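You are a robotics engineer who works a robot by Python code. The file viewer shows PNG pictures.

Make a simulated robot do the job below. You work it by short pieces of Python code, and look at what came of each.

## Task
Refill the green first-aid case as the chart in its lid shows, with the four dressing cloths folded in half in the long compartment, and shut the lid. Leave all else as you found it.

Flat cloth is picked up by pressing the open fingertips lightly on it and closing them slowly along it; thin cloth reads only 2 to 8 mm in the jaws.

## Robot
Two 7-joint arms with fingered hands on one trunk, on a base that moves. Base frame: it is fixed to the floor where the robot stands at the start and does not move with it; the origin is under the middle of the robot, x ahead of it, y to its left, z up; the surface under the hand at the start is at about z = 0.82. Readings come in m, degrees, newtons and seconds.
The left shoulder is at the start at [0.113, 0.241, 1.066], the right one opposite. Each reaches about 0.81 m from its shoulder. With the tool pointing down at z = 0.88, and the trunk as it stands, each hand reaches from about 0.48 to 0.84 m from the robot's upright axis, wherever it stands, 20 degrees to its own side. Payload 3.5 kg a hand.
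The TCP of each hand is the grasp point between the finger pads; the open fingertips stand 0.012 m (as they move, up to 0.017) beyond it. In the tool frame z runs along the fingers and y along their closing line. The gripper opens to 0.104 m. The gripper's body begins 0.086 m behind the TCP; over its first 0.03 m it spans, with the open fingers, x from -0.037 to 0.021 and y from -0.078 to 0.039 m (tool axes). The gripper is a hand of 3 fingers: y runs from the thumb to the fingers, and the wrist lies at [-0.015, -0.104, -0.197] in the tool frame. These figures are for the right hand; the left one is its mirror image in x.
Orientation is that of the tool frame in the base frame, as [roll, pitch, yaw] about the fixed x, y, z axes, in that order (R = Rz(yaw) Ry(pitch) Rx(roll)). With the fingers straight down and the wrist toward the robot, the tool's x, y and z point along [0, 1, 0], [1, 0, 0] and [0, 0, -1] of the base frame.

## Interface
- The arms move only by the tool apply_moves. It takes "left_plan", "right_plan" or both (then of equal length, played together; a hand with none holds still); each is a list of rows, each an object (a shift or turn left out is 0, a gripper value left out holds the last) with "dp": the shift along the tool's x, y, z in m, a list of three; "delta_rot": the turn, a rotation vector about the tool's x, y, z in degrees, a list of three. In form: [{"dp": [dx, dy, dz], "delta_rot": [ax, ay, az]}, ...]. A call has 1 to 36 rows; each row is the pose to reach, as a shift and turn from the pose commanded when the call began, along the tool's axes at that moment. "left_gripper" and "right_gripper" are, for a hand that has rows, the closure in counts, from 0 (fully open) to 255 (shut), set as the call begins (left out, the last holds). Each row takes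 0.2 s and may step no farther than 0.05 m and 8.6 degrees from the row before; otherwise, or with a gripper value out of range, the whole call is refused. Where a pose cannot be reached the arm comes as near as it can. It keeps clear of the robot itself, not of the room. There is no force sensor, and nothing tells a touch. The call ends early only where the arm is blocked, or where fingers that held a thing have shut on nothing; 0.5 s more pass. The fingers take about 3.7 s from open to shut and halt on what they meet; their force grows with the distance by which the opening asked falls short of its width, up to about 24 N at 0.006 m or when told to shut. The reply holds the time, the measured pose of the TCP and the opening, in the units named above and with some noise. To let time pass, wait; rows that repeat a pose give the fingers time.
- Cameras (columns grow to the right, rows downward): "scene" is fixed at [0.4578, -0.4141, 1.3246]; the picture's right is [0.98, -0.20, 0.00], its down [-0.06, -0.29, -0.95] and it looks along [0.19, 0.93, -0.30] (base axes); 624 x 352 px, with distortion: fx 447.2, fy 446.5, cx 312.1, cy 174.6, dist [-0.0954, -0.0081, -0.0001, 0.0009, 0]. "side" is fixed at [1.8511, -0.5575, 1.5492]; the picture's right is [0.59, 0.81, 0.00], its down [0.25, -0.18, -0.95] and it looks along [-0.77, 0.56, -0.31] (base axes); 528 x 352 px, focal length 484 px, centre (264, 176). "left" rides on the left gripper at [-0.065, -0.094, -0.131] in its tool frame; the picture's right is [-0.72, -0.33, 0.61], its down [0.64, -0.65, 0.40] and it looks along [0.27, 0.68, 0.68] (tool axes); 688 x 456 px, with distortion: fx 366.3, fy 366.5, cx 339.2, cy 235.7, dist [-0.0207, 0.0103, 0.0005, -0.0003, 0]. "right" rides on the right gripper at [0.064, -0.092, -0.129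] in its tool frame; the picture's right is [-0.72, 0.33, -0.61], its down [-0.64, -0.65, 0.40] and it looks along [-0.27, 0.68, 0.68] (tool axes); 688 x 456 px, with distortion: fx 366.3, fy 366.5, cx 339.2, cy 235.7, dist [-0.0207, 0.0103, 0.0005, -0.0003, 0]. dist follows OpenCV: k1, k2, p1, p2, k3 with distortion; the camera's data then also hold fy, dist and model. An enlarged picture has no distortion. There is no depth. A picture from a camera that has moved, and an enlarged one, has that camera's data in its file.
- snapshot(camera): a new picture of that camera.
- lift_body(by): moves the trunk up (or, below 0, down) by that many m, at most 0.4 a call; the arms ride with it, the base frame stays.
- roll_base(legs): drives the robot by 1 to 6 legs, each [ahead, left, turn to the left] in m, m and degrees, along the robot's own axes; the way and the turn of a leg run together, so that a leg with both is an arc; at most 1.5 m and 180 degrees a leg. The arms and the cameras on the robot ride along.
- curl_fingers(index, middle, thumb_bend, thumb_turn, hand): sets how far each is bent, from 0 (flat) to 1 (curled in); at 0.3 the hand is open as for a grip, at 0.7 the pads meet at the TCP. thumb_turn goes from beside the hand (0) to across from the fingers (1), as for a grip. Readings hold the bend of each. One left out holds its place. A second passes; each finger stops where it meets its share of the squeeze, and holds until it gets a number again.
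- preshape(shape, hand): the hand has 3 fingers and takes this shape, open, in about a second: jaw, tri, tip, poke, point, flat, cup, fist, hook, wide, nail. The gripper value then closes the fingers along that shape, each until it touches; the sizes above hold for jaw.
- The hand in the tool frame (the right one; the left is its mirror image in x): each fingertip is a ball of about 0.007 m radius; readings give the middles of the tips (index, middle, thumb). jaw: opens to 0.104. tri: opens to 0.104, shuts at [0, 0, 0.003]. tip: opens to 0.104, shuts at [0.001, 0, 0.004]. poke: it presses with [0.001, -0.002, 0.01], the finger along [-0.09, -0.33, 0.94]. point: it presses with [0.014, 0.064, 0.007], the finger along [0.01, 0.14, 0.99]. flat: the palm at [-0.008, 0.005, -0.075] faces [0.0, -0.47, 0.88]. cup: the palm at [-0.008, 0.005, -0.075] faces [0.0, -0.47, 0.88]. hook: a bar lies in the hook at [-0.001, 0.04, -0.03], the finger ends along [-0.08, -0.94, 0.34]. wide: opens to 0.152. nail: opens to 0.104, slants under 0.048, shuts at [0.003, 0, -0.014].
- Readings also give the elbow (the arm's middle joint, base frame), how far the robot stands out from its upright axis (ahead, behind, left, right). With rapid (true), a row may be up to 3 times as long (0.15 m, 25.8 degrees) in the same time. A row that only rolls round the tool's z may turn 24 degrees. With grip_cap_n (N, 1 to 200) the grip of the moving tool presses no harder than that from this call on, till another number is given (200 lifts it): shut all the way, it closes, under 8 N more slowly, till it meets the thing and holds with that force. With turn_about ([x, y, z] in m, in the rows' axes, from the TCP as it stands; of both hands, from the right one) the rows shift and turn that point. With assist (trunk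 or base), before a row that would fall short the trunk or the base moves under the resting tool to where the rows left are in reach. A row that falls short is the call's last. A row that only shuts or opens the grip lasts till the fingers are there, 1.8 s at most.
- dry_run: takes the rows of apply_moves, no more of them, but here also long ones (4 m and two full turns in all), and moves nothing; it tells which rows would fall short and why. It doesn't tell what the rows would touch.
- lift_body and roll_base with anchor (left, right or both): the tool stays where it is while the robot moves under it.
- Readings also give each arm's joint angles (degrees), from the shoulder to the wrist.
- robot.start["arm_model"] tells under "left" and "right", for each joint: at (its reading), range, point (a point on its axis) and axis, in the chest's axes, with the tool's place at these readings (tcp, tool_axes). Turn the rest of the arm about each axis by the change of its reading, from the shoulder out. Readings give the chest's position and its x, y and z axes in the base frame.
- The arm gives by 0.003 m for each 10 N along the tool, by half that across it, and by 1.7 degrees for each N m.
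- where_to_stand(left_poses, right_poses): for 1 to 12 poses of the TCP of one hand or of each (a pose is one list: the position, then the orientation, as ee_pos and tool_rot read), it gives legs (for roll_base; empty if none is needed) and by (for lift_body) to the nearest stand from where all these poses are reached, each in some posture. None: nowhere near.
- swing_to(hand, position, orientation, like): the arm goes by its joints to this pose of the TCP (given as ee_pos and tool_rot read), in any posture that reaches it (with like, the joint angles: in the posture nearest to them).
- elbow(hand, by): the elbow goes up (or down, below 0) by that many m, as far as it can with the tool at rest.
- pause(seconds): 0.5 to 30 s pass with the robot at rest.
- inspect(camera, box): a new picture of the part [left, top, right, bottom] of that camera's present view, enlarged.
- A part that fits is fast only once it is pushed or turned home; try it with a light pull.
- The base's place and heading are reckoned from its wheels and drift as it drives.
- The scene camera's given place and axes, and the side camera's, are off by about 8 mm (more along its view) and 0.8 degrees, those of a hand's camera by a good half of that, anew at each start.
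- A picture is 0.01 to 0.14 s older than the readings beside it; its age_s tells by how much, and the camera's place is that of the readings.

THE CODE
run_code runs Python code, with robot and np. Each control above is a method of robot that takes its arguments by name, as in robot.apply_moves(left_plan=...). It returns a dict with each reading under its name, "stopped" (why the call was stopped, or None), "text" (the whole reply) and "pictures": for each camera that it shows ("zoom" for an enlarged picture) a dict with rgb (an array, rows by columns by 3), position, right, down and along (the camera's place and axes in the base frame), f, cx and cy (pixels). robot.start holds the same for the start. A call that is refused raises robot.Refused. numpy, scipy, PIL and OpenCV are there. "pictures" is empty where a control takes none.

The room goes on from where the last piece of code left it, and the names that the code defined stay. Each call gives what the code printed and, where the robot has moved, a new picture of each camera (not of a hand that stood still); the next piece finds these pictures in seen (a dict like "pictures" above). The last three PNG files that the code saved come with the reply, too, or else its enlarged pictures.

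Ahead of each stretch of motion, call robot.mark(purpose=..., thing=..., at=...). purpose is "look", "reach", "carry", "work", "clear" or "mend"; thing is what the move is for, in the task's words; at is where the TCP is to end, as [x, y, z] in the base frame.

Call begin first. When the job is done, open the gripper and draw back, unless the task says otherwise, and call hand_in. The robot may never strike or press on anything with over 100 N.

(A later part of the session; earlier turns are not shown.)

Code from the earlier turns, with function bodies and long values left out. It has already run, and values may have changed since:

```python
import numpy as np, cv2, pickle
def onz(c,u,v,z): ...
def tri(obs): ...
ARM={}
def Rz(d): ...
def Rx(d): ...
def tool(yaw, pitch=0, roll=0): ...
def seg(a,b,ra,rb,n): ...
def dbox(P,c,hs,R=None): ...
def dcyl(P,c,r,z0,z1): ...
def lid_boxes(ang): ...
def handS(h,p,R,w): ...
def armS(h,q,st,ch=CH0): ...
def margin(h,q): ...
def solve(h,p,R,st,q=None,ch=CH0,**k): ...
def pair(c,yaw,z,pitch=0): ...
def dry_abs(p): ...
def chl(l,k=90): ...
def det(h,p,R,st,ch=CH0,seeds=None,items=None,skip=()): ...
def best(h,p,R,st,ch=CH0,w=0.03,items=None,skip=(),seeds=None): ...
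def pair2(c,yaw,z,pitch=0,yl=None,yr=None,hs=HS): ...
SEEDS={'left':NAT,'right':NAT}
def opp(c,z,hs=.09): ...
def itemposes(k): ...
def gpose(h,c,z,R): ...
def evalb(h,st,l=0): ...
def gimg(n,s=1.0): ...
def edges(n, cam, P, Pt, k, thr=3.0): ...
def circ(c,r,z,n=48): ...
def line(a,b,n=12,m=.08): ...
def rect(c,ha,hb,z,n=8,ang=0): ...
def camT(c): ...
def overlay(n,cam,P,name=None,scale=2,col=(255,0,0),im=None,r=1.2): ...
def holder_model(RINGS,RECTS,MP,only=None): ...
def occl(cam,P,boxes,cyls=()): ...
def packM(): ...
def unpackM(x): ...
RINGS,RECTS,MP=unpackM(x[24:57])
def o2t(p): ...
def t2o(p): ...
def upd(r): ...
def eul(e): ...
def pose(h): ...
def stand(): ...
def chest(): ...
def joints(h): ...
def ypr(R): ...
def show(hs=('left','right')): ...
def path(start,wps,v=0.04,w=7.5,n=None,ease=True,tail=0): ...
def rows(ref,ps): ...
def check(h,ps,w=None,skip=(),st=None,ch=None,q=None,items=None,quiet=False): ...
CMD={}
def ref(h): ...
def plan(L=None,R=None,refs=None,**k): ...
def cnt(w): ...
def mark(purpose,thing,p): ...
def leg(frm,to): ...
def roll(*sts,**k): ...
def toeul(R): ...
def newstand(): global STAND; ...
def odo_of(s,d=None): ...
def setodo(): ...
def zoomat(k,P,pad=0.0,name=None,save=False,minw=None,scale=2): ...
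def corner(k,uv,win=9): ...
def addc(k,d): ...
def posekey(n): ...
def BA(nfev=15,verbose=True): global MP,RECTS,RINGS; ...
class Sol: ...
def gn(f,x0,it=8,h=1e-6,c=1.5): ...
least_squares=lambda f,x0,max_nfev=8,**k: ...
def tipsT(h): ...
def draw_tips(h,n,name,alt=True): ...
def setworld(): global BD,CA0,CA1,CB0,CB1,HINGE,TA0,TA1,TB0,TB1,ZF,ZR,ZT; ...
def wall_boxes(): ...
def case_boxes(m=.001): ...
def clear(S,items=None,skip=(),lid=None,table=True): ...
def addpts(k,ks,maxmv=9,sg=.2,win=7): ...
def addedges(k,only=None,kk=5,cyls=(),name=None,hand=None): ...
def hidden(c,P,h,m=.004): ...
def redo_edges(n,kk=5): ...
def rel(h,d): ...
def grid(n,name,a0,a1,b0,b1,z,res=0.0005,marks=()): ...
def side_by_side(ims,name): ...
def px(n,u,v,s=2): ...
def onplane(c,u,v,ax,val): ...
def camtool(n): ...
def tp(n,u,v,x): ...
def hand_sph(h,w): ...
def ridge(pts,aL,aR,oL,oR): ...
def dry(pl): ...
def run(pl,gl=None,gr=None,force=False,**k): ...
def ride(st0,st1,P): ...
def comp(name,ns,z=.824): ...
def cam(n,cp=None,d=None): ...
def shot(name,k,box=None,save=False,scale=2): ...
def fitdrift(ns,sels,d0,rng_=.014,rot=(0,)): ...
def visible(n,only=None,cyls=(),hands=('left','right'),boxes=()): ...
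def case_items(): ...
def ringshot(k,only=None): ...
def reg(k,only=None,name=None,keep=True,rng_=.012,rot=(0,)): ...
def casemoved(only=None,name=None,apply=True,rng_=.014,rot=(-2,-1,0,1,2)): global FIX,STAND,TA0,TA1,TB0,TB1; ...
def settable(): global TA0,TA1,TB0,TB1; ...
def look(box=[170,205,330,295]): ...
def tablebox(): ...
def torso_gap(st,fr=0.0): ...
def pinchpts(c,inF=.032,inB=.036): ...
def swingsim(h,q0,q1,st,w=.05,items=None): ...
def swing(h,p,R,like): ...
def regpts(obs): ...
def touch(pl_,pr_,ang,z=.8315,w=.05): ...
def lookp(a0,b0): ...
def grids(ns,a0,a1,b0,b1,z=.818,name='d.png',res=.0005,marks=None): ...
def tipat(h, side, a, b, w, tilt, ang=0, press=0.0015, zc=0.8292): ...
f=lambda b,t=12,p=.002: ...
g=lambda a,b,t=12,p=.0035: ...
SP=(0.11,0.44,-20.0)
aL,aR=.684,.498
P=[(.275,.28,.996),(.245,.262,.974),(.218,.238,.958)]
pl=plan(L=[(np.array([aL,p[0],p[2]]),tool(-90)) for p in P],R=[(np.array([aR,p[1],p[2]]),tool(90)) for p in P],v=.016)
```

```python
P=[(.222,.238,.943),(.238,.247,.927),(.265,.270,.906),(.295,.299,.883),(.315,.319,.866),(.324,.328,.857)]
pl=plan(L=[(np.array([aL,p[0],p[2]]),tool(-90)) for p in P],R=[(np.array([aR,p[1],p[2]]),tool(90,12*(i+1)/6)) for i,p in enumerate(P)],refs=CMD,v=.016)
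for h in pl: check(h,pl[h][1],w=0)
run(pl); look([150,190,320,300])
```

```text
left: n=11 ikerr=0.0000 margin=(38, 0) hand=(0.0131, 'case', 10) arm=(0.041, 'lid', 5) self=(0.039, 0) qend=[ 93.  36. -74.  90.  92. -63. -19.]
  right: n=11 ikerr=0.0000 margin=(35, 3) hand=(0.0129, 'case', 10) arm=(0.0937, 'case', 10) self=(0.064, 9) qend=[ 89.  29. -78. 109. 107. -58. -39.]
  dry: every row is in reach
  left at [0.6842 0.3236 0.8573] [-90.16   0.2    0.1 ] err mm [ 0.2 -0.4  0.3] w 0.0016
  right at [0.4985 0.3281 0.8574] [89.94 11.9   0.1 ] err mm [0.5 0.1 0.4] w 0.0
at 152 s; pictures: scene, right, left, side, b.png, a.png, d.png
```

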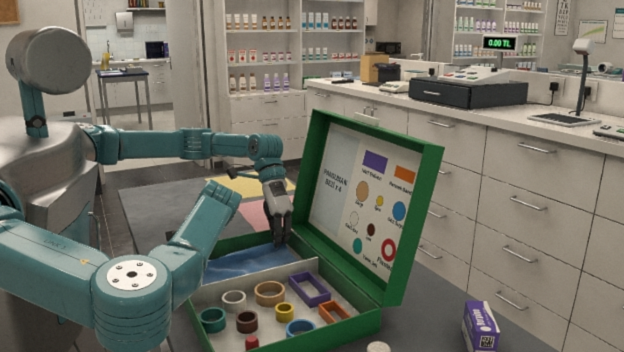

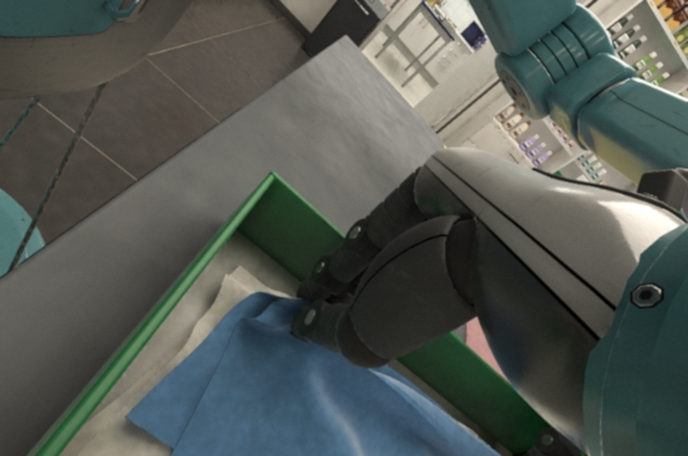

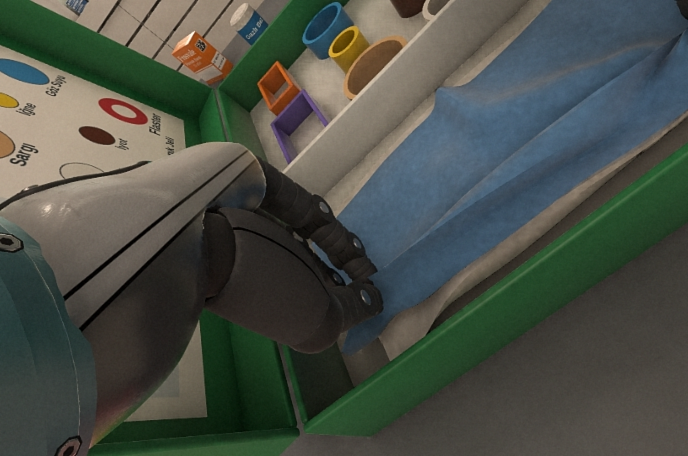

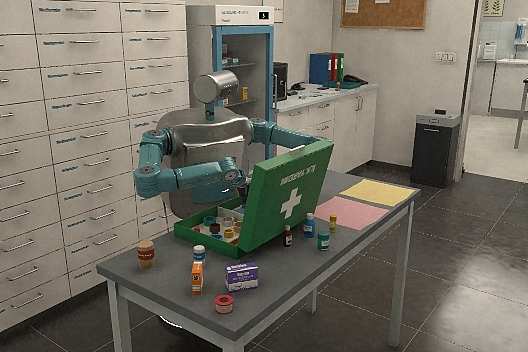

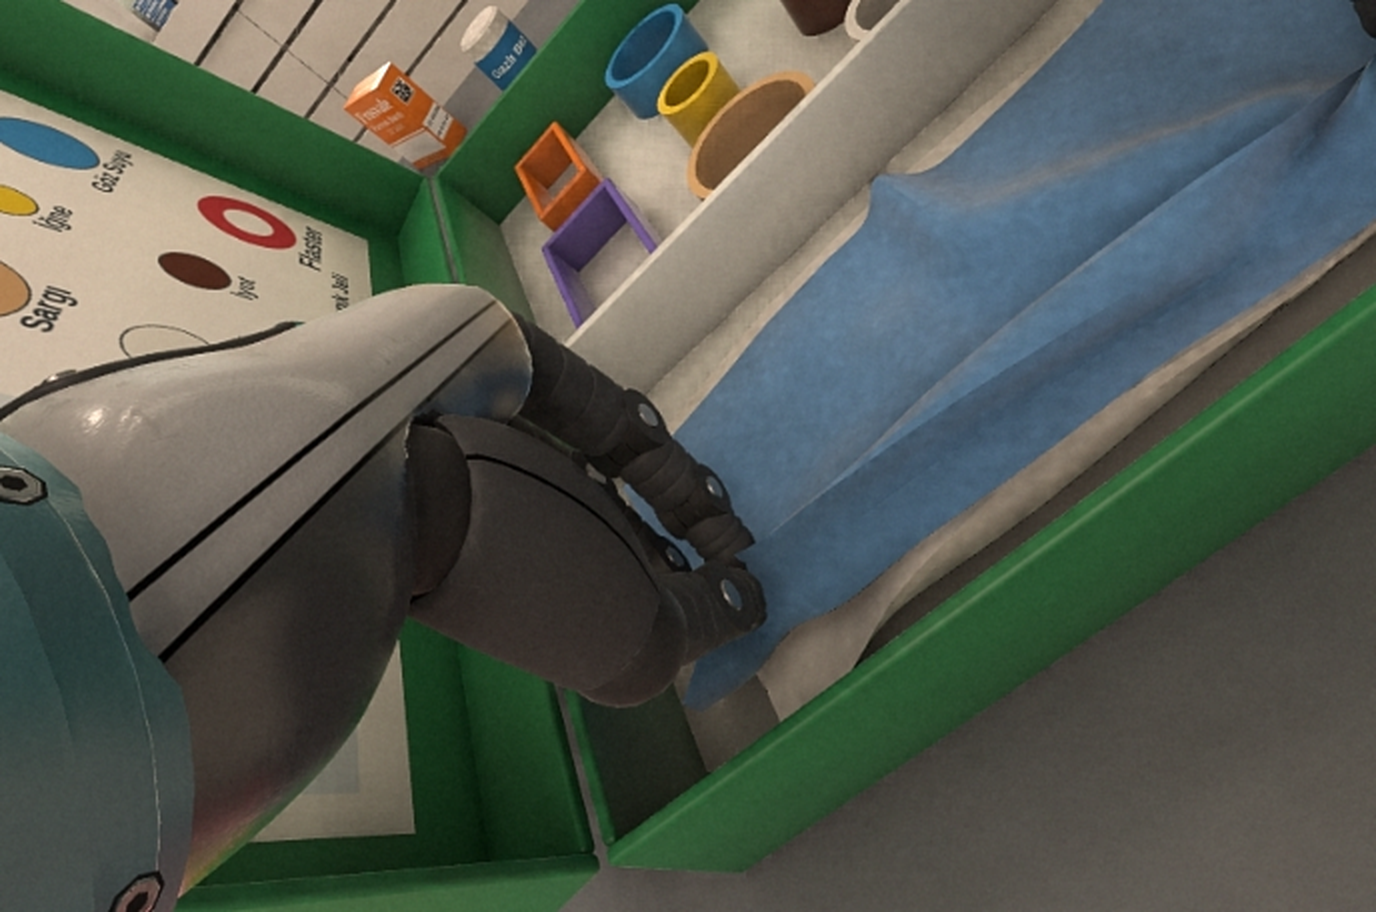

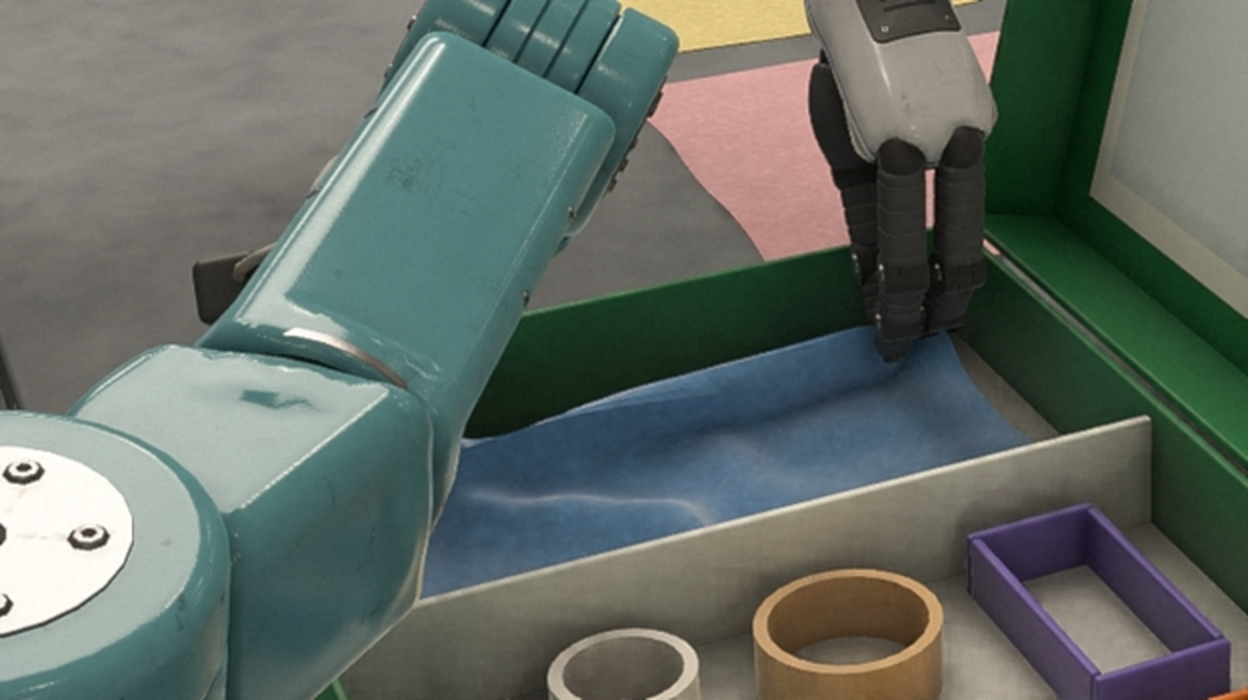

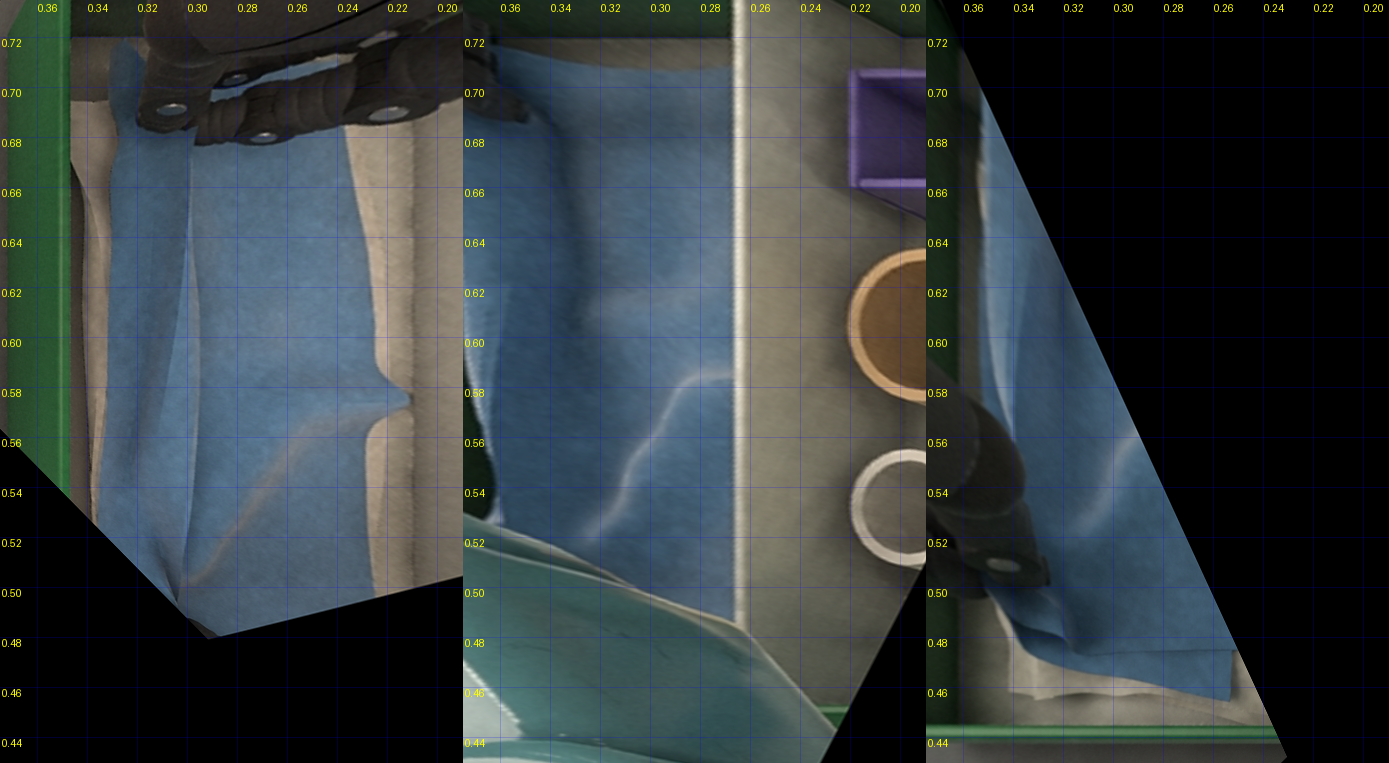

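```python
mark('clear','blue dressing cloth',np.array([.498,.32,.98]))
pl=plan(L=[rel('left',[0,-.002,.003])],R=[rel('right',[0,-.004,.003])],refs=CMD,n=5,ease=False)
for h in pl: check(h,pl[h][1],w=.024)
run(pl,cnt(.024),cnt(.024)); show()
shot('b','left',[250,180,450,313+40],True); shot('c','right',[200,220,400,353+20],True); zoomat('scene',tipsT('left'),20,'a',True)
```

```text
left: n=5 ikerr=0.0000 margin=(52, 1) hand=(0.0021, 'case', 0) arm=(0.052, 'lid', 4) self=(0.072, 0) qend=[ 94.  35. -75.  90.  92. -63. -19.]
  right: n=5 ikerr=0.0000 margin=(35, 0) hand=(0.0046, 'case', 0) arm=(0.1007, 'case', 4) self=(0.064, 0) qend=[ 91.  30. -79. 109. 109. -57. -40.]
  dry: every row is in reach
  left at [0.6842 0.3215 0.8604] [-90.26   0.2    0.1 ] err mm [ 0.2 -0.5  0.4] w 0.0251
  right at [0.4981 0.3244 0.8597] [89.94 11.9   0.1 ] err mm [ 0.1  0.4 -0.3] w 0.0242
t 153.3 stand [  0.1084   0.4444 -19.9565] chest [ 0.0943 -0.0037  1.0697]
  left [0.6842 0.3215 0.8604] [-90.26   0.2    0.1 ] w 0.0251 q [94.5, 35.5, -75.6, 90.2, 92.8, -62.6, -19.2] tips [[-0.0064, 0.0191, 0.0039], [0.0114, 0.0191, 0.0041], [0.0005, -0.0191, 0.0033]]
  right [0.4981 0.3244 0.8597] [89.94 11.9   0.1 ] w 0.0242 q [92.2, 30.4, -80.9, 109.1, 109.8, -55.8, -40.5] tips [[0.0067, 0.0191, 0.0046], [-0.0112, 0.0205, 0.0036], [-0.0006, -0.0194, 0.0027]]
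at 153 s; pictures: scene, right, left, side, b.png, c.png, a.png
```

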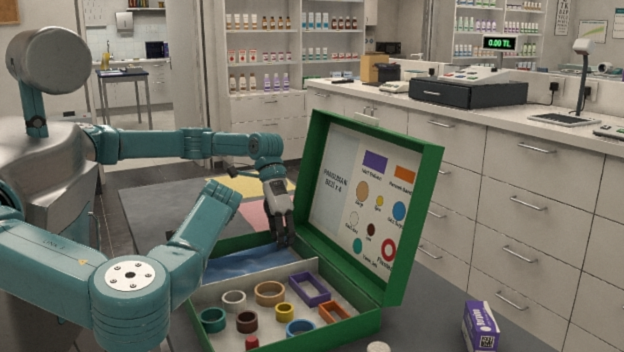

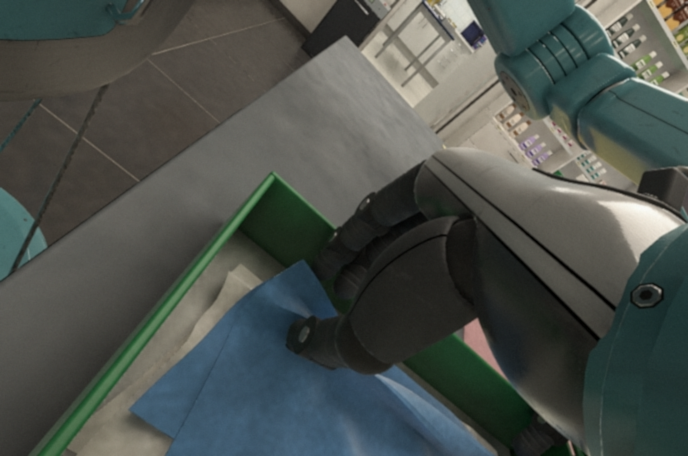

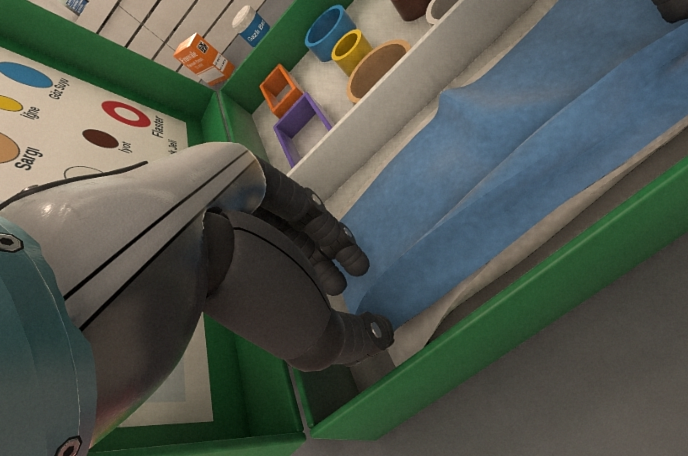

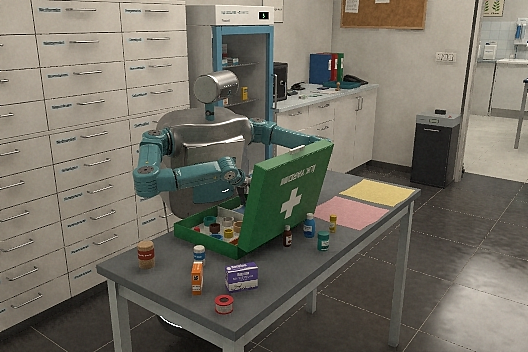

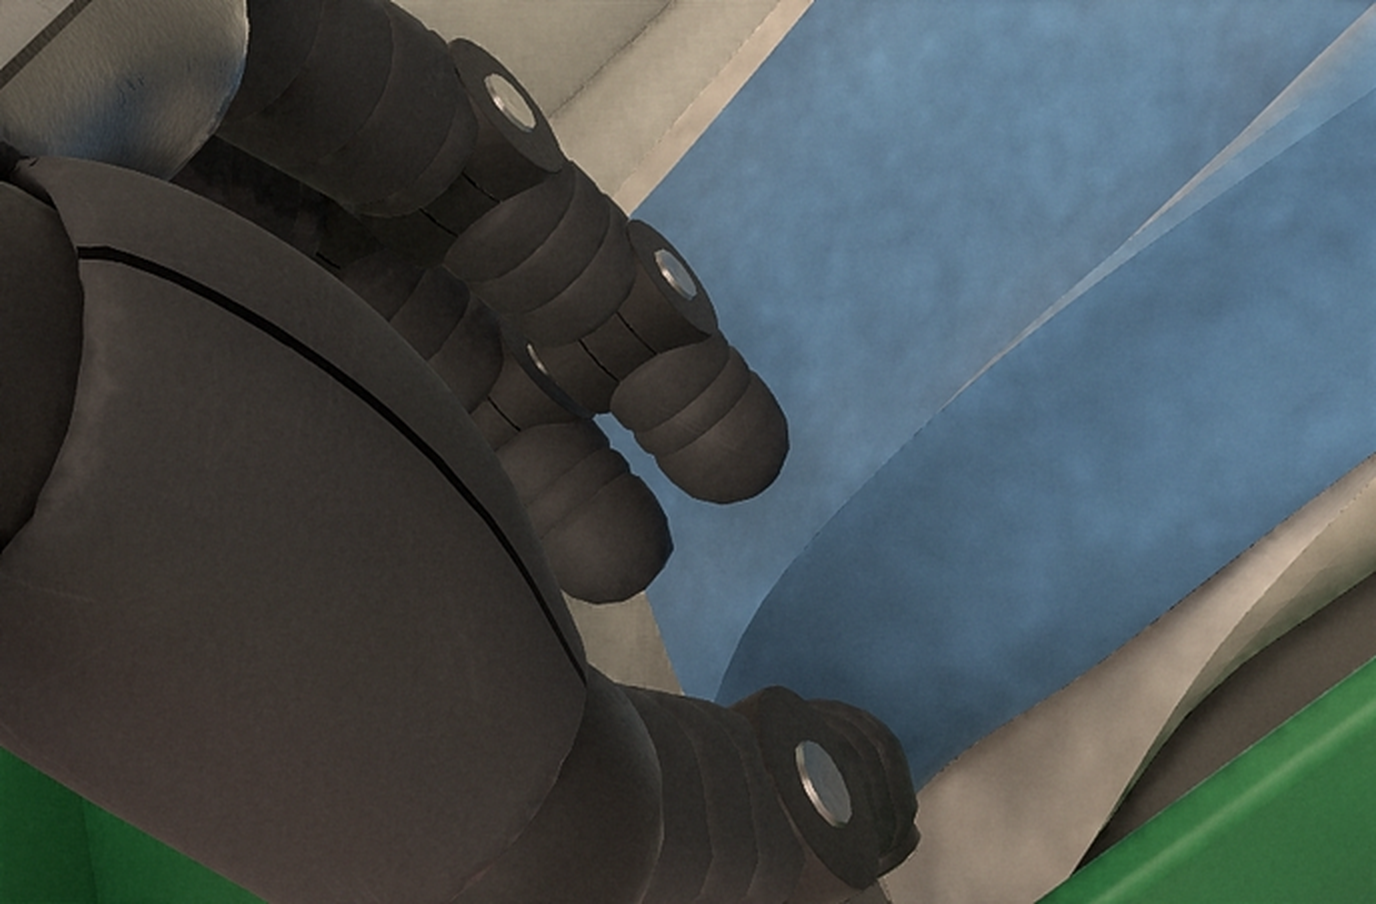

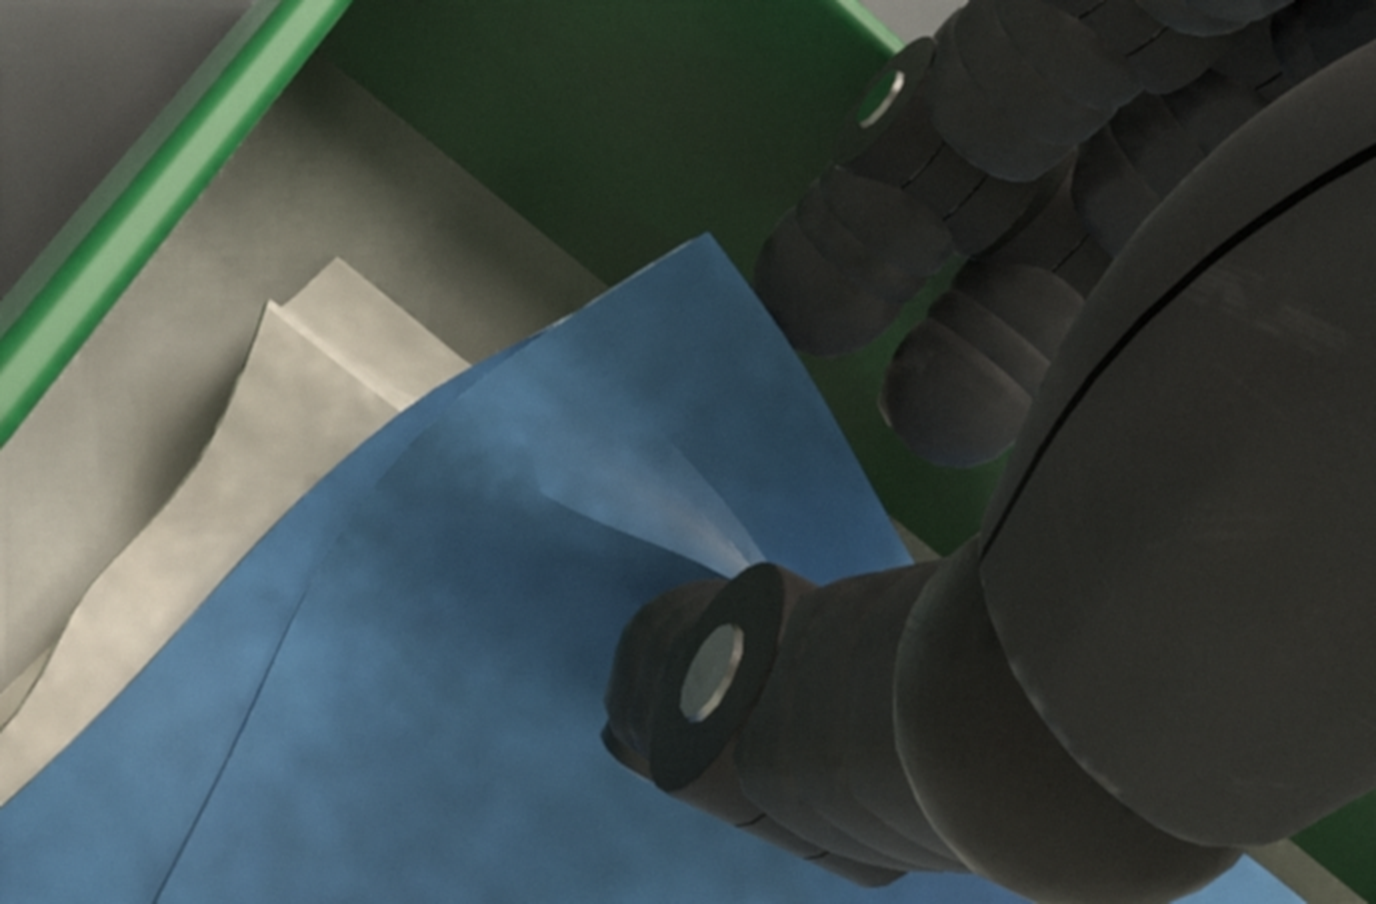

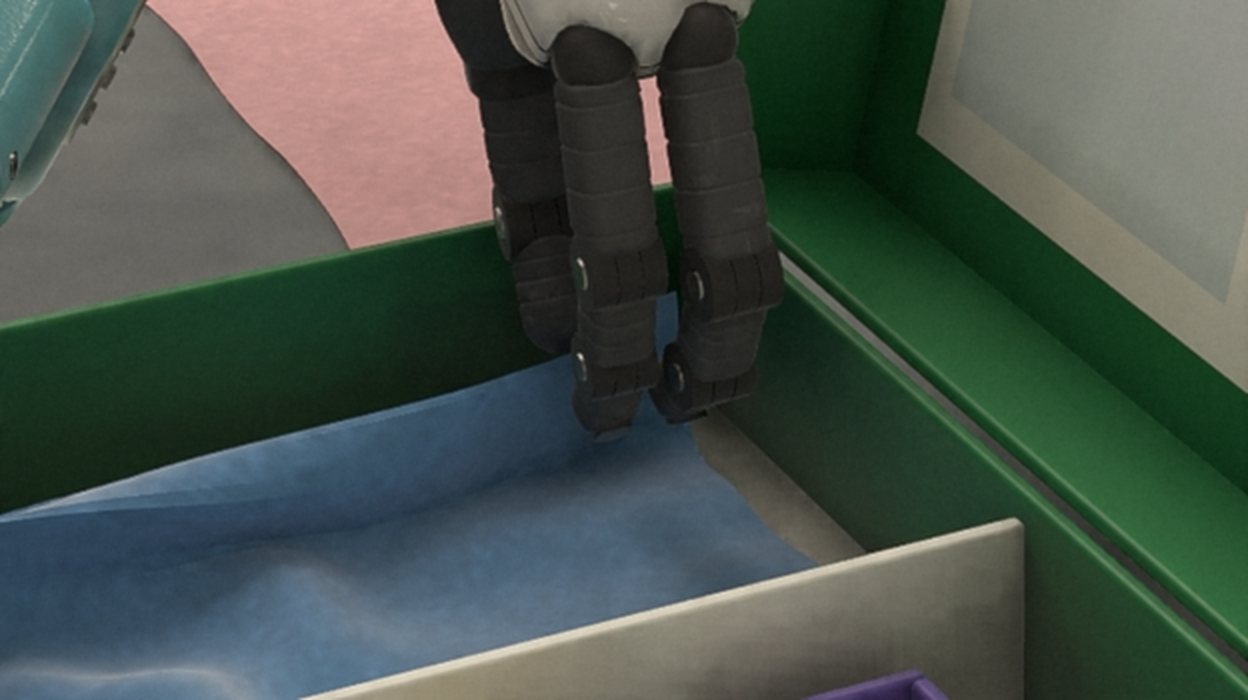

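```python
print(pinchpts('y'),pinchpts('p'))
```

```text
(array([0.8896, 0.846 ]), array([0.7055, 0.8452]), np.float64(0.22780298245646644)) (array([0.8933, 0.5531]), array([0.7094, 0.5587]), np.float64(-1.7502045294144601))
at 153 s; pictures: none, as the robot has not moved
```

```python
qL,qR=joints('left'),joints('right')
def ev(st,ch,pL,pR):
    out=[]
    for h,p,yaw,q in(('left',pL,-90,qL),('right',pR,90,qR)):
        m=99;sd=9;d=0;c=9
        for z in(.83,.92,1.0):
            s,qq,dd=best(h,np.r_[p,z],tool(yaw),st,ch,seeds=[q],skip=('table',))
            d=max(d,dd)
            if qq is None: return None
            S,s_=armS(h,qq,st,ch); m=min(m,margin(h,qq)); sd=min(sd,s_); c=min(c,clear(S)[0])
        out.append((round(m),round(float(sd),3),round(float(c),3),round(float(d),3)))
    return out
for l in (0,-.04):
  for hd in(-10,-20,-30,-40):
    for a0 in(.17,.19,.21):
      for b0 in(.8,.86,.92,1.0):
        st=(a0,b0,hd); g=torso_gap(st,fr=0 if l==0 else .02)
        if g<.012: continue
        r=ev(st,chl(l),(.887,.846),(.712,.845))
        if r: print(l,st,g,r)
```

```text
at 153 s; pictures: none, as the robot has not moved
```

```python
print(tablebox(), chest())
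for st in [(0.17,0.92,-20),(0.19,0.85,-10),(.15,.9,-20),(.15,.8,-20),(.17,.8,-20),(.19,.8,-20),(.19,.75,-10),(.17,.62,-20),(.19,.62,-20),(.21,.62,-20)]:
    print(st,torso_gap(st),torso_gap(st,.02))
for l in(0,-.04,-.08):
  for st in [(0.17,0.92,-20),(0.19,0.85,-10),(.15,.9,-20),(.17,.8,-20),(.19,.8,-20)]:
    print(l,st,[det('left',np.r_[.887,.846,z],tool(-90),st,chl(l),seeds=[qL],skip=('table',)) for z in(.83,1.0)],det('right',np.r_[.712,.846,.83],tool(90),st,chl(l),seeds=[qR],skip=('table',)))
```

```text
(array([0.6712, 0.3466, 0.8173]), array([0.2797, 0.646 ]), array([[ 0.9999, -0.0119,  0.    ],
       [ 0.0119,  0.9999,  0.    ],
       [ 0.    ,  0.    ,  1.    ]])) (array([ 0.0943, -0.0037,  1.0697]), array([[ 0.9651,  0.0025,  0.2618],
       [-0.0024,  1.    , -0.0006],
       [-0.2618, -0.    ,  0.9651]]))
(0.17, 0.92, -20) -0.02 -0.02
(0.19, 0.85, -10) -0.023 -0.023
(0.15, 0.9, -20) 0.003 0.003
(0.15, 0.8, -20) 0.029 0.01
(0.17, 0.8, -20) 0.009 -0.01
(0.19, 0.8, -20) -0.011 -0.03
(0.19, 0.75, -10) 0.008 -0.012
(0.17, 0.62, -20) 0.011 -0.008
(0.19, 0.62, -20) -0.009 -0.028
(0.21, 0.62, -20) -0.029 -0.048
0 (0.17, 0.92, -20) ["[ 95  21 -71  38 104 -72 -60] m=36 self=0.051 env=(0.548, 'lid') d=0.57", '-- d=0.58'] [ 97  -3 -83  55 110 -70 -58] m=20 self=0.010 env=(0.2209, 'case') d=0.54
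0 (0.19, 0.85, -10) ["[ 96  13 -72  33 105 -75 -66] m=31 self=0.039 env=(0.548, 'lid') d=0.57", '-- d=0.59'] [ 97   9 -86  76 104 -61 -39] m=32 self=0.031 env=(0.1656, 'case') d=0.49
0 (0.15, 0.9, -20) ['-- d=0.58', '-- d=0.59'] [ 98 -12 -82  40 111 -72 -64] m=11 self=-0.006 env=(0.2446, 'case') d=0.56
0 (0.17, 0.8, -20) ["[ 92  40 -70  52 108 -75 -63] m=40 self=0.078 env=(0.548, 'lid') d=0.55", "[111  35 -69  43 107 -92 -57] m=23 self=0.069 env=(0.5485, 'lid') d=0.56"] -- d=0.57
0 (0.19, 0.8, -20) ["[ 91  44 -70  62 107 -73 -58] m=42 self=0.084 env=(0.548, 'lid') d=0.53", "[110  40 -68  55 108 -90 -51] m=25 self=0.077 env=(0.5485, 'lid') d=0.54"] [ 97 -19 -85  47 107 -65 -50] m=4 self=-0.020 env=(0.195, 'case') d=0.55
-0.04 (0.17, 0.92, -20) ["[101  28 -71  53 102 -73 -50] m=42 self=0.061 env=(0.548, 'lid') d=0.54", "[120  19 -69  34 105 -90 -50] m=25 self=0.043 env=(0.5485, 'lid') d=0.57"] [104   0 -82  64 110 -70 -50] m=23 self=0.014 env=(0.1879, 'case') d=0.52
-0.04 (0.19, 0.85, -10) ["[101  21 -71  50 104 -76 -55] m=39 self=0.050 env=(0.548, 'lid') d=0.55", "[121  11 -69  29 107 -93 -56] m=22 self=0.029 env=(0.5485, 'lid') d=0.58"] [104  11 -84  83 104 -63 -32] m=34 self=0.033 env=(0.141, 'case') d=0.47
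-0.04 (0.15, 0.9, -20) ["[102  27 -70  44 104 -76 -56] m=39 self=0.059 env=(0.548, 'lid') d=0.56", '-- d=0.58'] [104  -7 -81  53 110 -72 -54] m=16 self=0.001 env=(0.204, 'case') d=0.55
-0.04 (0.17, 0.8, -20) ["[ 98  45 -68  63 107 -77 -56] m=38 self=0.085 env=(0.548, 'lid') d=0.52", "[118  38 -67  49 108 -96 -52] m=19 self=0.072 env=(0.5485, 'lid') d=0.55"] [105 -21 -82  46 108 -68 -48] m=2 self=-0.025 env=(0.1798, 'case') d=0.56
-0.04 (0.19, 0.8, -20) ["[ 96  49 -68  71 107 -75 -52] m=40 self=0.089 env=(0.548, 'lid') d=0.50", "[117  42 -66  59 109 -94 -46] m=21 self=0.078 env=(0.5485, 'lid') d=0.53"] [105 -16 -83  57 106 -65 -42] m=7 self=-0.016 env=(0.164, 'case') d=0.54
-0.08 (0.17, 0.92, -20) ["[107  33 -69  63 102 -76 -43] m=39 self=0.066 env=(0.548, 'lid') d=0.53", "[127  21 -67  39 105 -94 -44] m=21 self=0.045 env=(0.5485, 'lid') d=0.57"] [111   2 -79  71 110 -72 -43] m=25 self=0.015 env=(0.1619, 'case') d=0.51
-0.08 (0.19, 0.85, -10) ["[107  25 -69  60 104 -78 -47] m=37 self=0.055 env=(0.548, 'lid') d=0.53", "[128  14 -66  35 107 -96 -50] m=19 self=0.032 env=(0.5485, 'lid') d=0.57"] [112  12 -81  88 105 -65 -26] m=35 self=0.032 env=(0.1203, 'case') d=0.46
-0.08 (0.15, 0.9, -20) ["[107  32 -69  56 103 -78 -49] m=37 self=0.065 env=(0.548, 'lid') d=0.54", "[130  17 -67  24 104 -97 -54] m=18 self=0.038 env=(0.5485, 'lid') d=0.58"] [112  -5 -79  61 110 -73 -47] m=18 self=0.003 env=(0.1748, 'case') d=0.53
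-0.08 (0.17, 0.8, -20) ["[104  49 -66  71 107 -80 -50] m=35 self=0.089 env=(0.548, 'lid') d=0.51", "[ 125   39  -64   51  108 -100  -47] m=15 self=0.072 env=(0.5485, 'lid') d=0.55"] [113 -18 -80  54 108 -69 -40] m=5 self=-0.024 env=(0.1495, 'case') d=0.54
-0.08 (0.19, 0.8, -20) ["[103  53 -66  78 107 -79 -46] m=36 self=0.093 env=(0.548, 'lid') d=0.49", "[124  43 -63  61 109 -99 -42] m=16 self=0.078 env=(0.5485, 'lid') d=0.53"] [112 -15 -81  63 106 -67 -35] m=8 self=-0.017 env=(0.1394, 'case') d=0.52
at 153 s; pictures: none, as the robot has not moved
```

```python
def gap2(st,fr=0.):
    tc,th_,R=tablebox(); c=np.array([[.115+fr,.14],[.115+fr,-.14],[-.05,.14],[-.05,-.14],[.125+fr,0]]); P=c@Rz(st[2])[:2,:2].T+np.array(st[:2])
    g=(dbox(np.c_[P,np.full(5,tc[2])],tc,np.r_[th_,.05],R)-.05).min()
    legs=np.array([(tc+R@np.array([sa*(th_[0]-.045),sb*(th_[1]-.045),0]))[:2] for sa in(1,-1) for sb in(1,-1)])
    return round(g,3),round((np.linalg.norm(legs-np.array(st[:2]),axis=1)-.245-.025).min(),3)
def ev2(st,ch,tg,seeds):
    out=[]
    for h in tg:
        m=99;sd=9;d=0;c=9; q=None
        for p,R in tg[h]:
            s,qq,dd=best(h,p,R,st,ch,seeds=([q] if q is not None else [])+seeds[h],skip=('table',)); d=max(d,dd)
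            if qq is None: return None
            q=qq; S,s_=armS(h,qq,st,ch); m=min(m,margin(h,qq)); sd=min(sd,s_); c=min(c,clear(S)[0])
        out.append((round(m),round(float(sd),3),round(float(c),3),round(float(d),3)))
    return out
SD={'left':[qL],'right':[qR]}
import time; t0=time.time()
print('A: opposed, yellow')
tgY={'left':[([.887,.846,.83],tool(-90)),([.87,.846,.93],tool(-90))],'right':[([.712,.845,.83],tool(90)),([.695,.845,.93],tool(90))]}
for l in (0,-.04):
  for hd in(0,-10,-20,-30):
    for b0 in(.7,.76,.82,.88,.94,1.0,1.06):
        a0=.25
        while min(gap2((a0,b0,hd),-l/2))<.015: a0-=.005
        r=ev2((a0,b0,hd),chl(l),tgY,SD)
        if r and min(r[0][0],r[1][0])>10: print(l,(round(a0,3),b0,hd),gap2((a0,b0,hd),-l/2),r)
print(time.time()-t0)
```

```text
A: opposed, yellow
0 (0.18, 0.76, -10) (np.float64(0.018), np.float64(0.04)) [(29, 0.054, 0.154, 0.571), (15, 0.001, 0.155, 0.535)]
-0.04 (0.16, 0.76, -10) (np.float64(0.018), np.float64(0.057)) [(25, 0.055, 0.132, 0.569), (14, -0.006, 0.135, 0.534)]
-0.04 (0.16, 0.82, -10) (np.float64(0.017), np.float64(0.027)) [(27, 0.041, 0.139, 0.574), (25, 0.015, 0.132, 0.51)]
-0.04 (0.14, 0.94, -20) (np.float64(0.028), np.float64(0.019)) [(23, 0.038, 0.15, 0.579), (20, 0.007, 0.132, 0.548)]
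-0.04 (0.165, 1.06, -30) (np.float64(0.043), np.float64(0.018)) [(37, 0.052, 0.155, 0.56), (15, -0.001, 0.138, 0.568)]
0.5282845497131348
at 153 s; pictures: none, as the robot has not moved
```

```python
print(np.degrees(ARM['right']['lo']).round(),np.degrees(ARM['right']['hi']).round())
SD2={'left':[qL]+list(SEEDS['left']),'right':[qR]+list(SEEDS['right'])}
tgP={'left':[([.684,.31,1.01],tool(-90)),([.684,.22,.96],tool(-90)),([.684,.325,.865],tool(-90))],'right':[([.498,.31,1.01],tool(-90)),([.498,.22,.96],tool(-90)),([.498,.325,.865],tool(-90))]}
t0=time.time()
for hd in(-30,-45,-60,-75):
    for b0 in(.5,.58,.66,.74):
        a0=.25
        while min(gap2((a0,b0,hd)))<.025: a0-=.005
        r=ev2((a0,b0,hd),chl(0),tgP,SD2)
        print((round(a0,3),b0,hd),r)
print(time.time()-t0)
```

```text
[ -66.  -23. -147.    2. -164. -115. -172.] [170. 147. 147. 144. 164. 115. 172.]
(0.14, 0.5, -30) [(40, 0.053, 0.055, 0.482), (5, -0.024, 0.163, 0.431)]
(0.14, 0.58, -30) [(29, 0.024, 0.055, 0.539), (9, 0.01, 0.163, 0.404)]
(0.14, 0.66, -30) None
(0.14, 0.74, -30) None
(0.13, 0.5, -45) None
(0.13, 0.58, -45) [(39, 0.07, 0.054, 0.48), (3, -0.023, 0.163, 0.473)]
(0.13, 0.66, -45) [(40, 0.043, 0.055, 0.54), (6, 0.002, 0.163, 0.465)]
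(0.13, 0.74, -45) None
(0.135, 0.5, -60) None
(0.135, 0.58, -60) None
(0.13, 0.66, -60) None
(0.13, 0.74, -60) [(39, 0.063, 0.055, 0.541), (5, -0.027, 0.157, 0.55)]
(0.15, 0.5, -75) None
(0.15, 0.58, -75) None
(0.145, 0.66, -75) None
(0.145, 0.74, -75) None
1.4767212867736816
at 153 s; pictures: none, as the robot has not moved
```

```python
tgK={'left':[([.890,.553,.83],tool(-92)),([.872,.56,.93],tool(-91))],'right':[([.715,.559,.83],tool(88)),([.695,.565,.93],tool(89))]}
for nm,tg,bs in(('y',tgY,np.arange(.74,.9,.02)),('p',tgK,np.arange(.48,.72,.02))):
  res=[]
  for l in (0,-.02):
    for hd in(-4,-8,-12,-16,-20):
      for b0 in bs:
        a0=.22
        while min(gap2((a0,b0,hd),-l/2))<.014: a0-=.002
        r=ev2((a0,b0,hd),chl(l),tg,SD)
        if r:
            sc=min(r[0][0]/15,r[1][0]/15,(r[0][1]+.01)/.02,(r[1][1]+.01)/.02,(.585-r[0][3])/.015,(.585-r[1][3])/.015,r[0][2]/.02,r[1][2]/.02)
            res.append((round(sc,2),l,(round(a0,3),round(b0,2),hd),gap2((a0,b0,hd),-l/2),r))
  print(nm); [print(x) for x in sorted(res,key=lambda x:-x[0])[:6]]
```

```text
y
(1.05, -0.02, (0.168, np.float64(0.82), -12), (np.float64(0.015), np.float64(0.02)), [(30, 0.05, 0.148, 0.569), (21, 0.011, 0.142, 0.521)])
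(0.93, 0, (0.188, np.float64(0.76), -8), (np.float64(0.014), np.float64(0.034)), [(30, 0.05, 0.155, 0.571), (20, 0.009, 0.155, 0.519)])
(0.93, -0.02, (0.178, np.float64(0.78), -8), (np.float64(0.014), np.float64(0.031)), [(28, 0.047, 0.145, 0.571), (23, 0.013, 0.144, 0.509)])
(0.85, 0, (0.178, np.float64(0.8), -12), (np.float64(0.015), np.float64(0.02)), [(31, 0.054, 0.156, 0.568), (18, 0.007, 0.153, 0.529)])
(0.8, -0.02, (0.178, np.float64(0.76), -8), (np.float64(0.014), np.float64(0.042)), [(27, 0.051, 0.143, 0.569), (19, 0.006, 0.145, 0.518)])
(0.8, -0.02, (0.158, np.float64(0.86), -16), (np.float64(0.017), np.float64(0.014)), [(31, 0.052, 0.151, 0.569), (18, 0.006, 0.142, 0.537)])
p
(0.8, 0, (0.182, np.float64(0.52), -12), (np.float64(0.014), np.float64(0.222)), [(31, 0.049, 0.154, 0.573), (20, 0.009, 0.042, 0.523)])
(0.8, 0, (0.174, np.float64(0.56), -16), (np.float64(0.015), np.float64(0.192)), [(33, 0.052, 0.153, 0.571), (18, 0.006, 0.048, 0.535)])
(0.8, -0.02, (0.172, np.float64(0.52), -12), (np.float64(0.015), np.float64(0.227)), [(29, 0.05, 0.142, 0.571), (20, 0.006, 0.041, 0.522)])
(0.8, -0.02, (0.164, np.float64(0.58), -16), (np.float64(0.015), np.float64(0.181)), [(31, 0.047, 0.143, 0.573), (21, 0.009, 0.048, 0.529)])
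(0.73, -0.02, (0.172, np.float64(0.54), -12), (np.float64(0.014), np.float64(0.21)), [(30, 0.045, 0.144, 0.574), (23, 0.012, 0.042, 0.515)])
(0.7, -0.02, (0.158, np.float64(0.62), -20), (np.float64(0.014), np.float64(0.153)), [(32, 0.05, 0.143, 0.572), (17, 0.004, 0.053, 0.545)])
at 153 s; pictures: none, as the robot has not moved
```

```python
pl=plan(L=[rel('left',[0,0,.03]),(np.array([.680,.335,.95]),tool(-92))],R=[rel('right',[0,-.002,.03]),(np.array([.505,.345,.95]),tool(86,2))],refs=CMD,v=.02)
for h in pl: check(h,pl[h][1],w=.024)
run(pl); look([150,190,320,300])
```

```text
left: n=7 ikerr=0.0000 margin=(42, 6) hand=(0.0103, 'case', 0) arm=(0.0537, 'lid', 0) self=(0.071, 2) qend=[103.  36. -71.  90. 100. -73. -19.]
  right: n=7 ikerr=0.0000 margin=(34, 1) hand=(0.0134, 'case', 0) arm=(0.109, 'case', 0) self=(0.049, 6) qend=[108.  22. -78. 107. 110. -65. -22.]
  dry: every row is in reach
  left at [0.6801 0.335  0.9503] [-91.86   0.2   -0.1 ] err mm [ 0.1 -0.   0.3] w 0.0253
  right at [0.5049 0.3452 0.9506] [85.84  1.8   0.  ] err mm [-0.1  0.2  0.6] w 0.0242
at 155 s; pictures: scene, right, left, side, b.png, a.png, d.png
```

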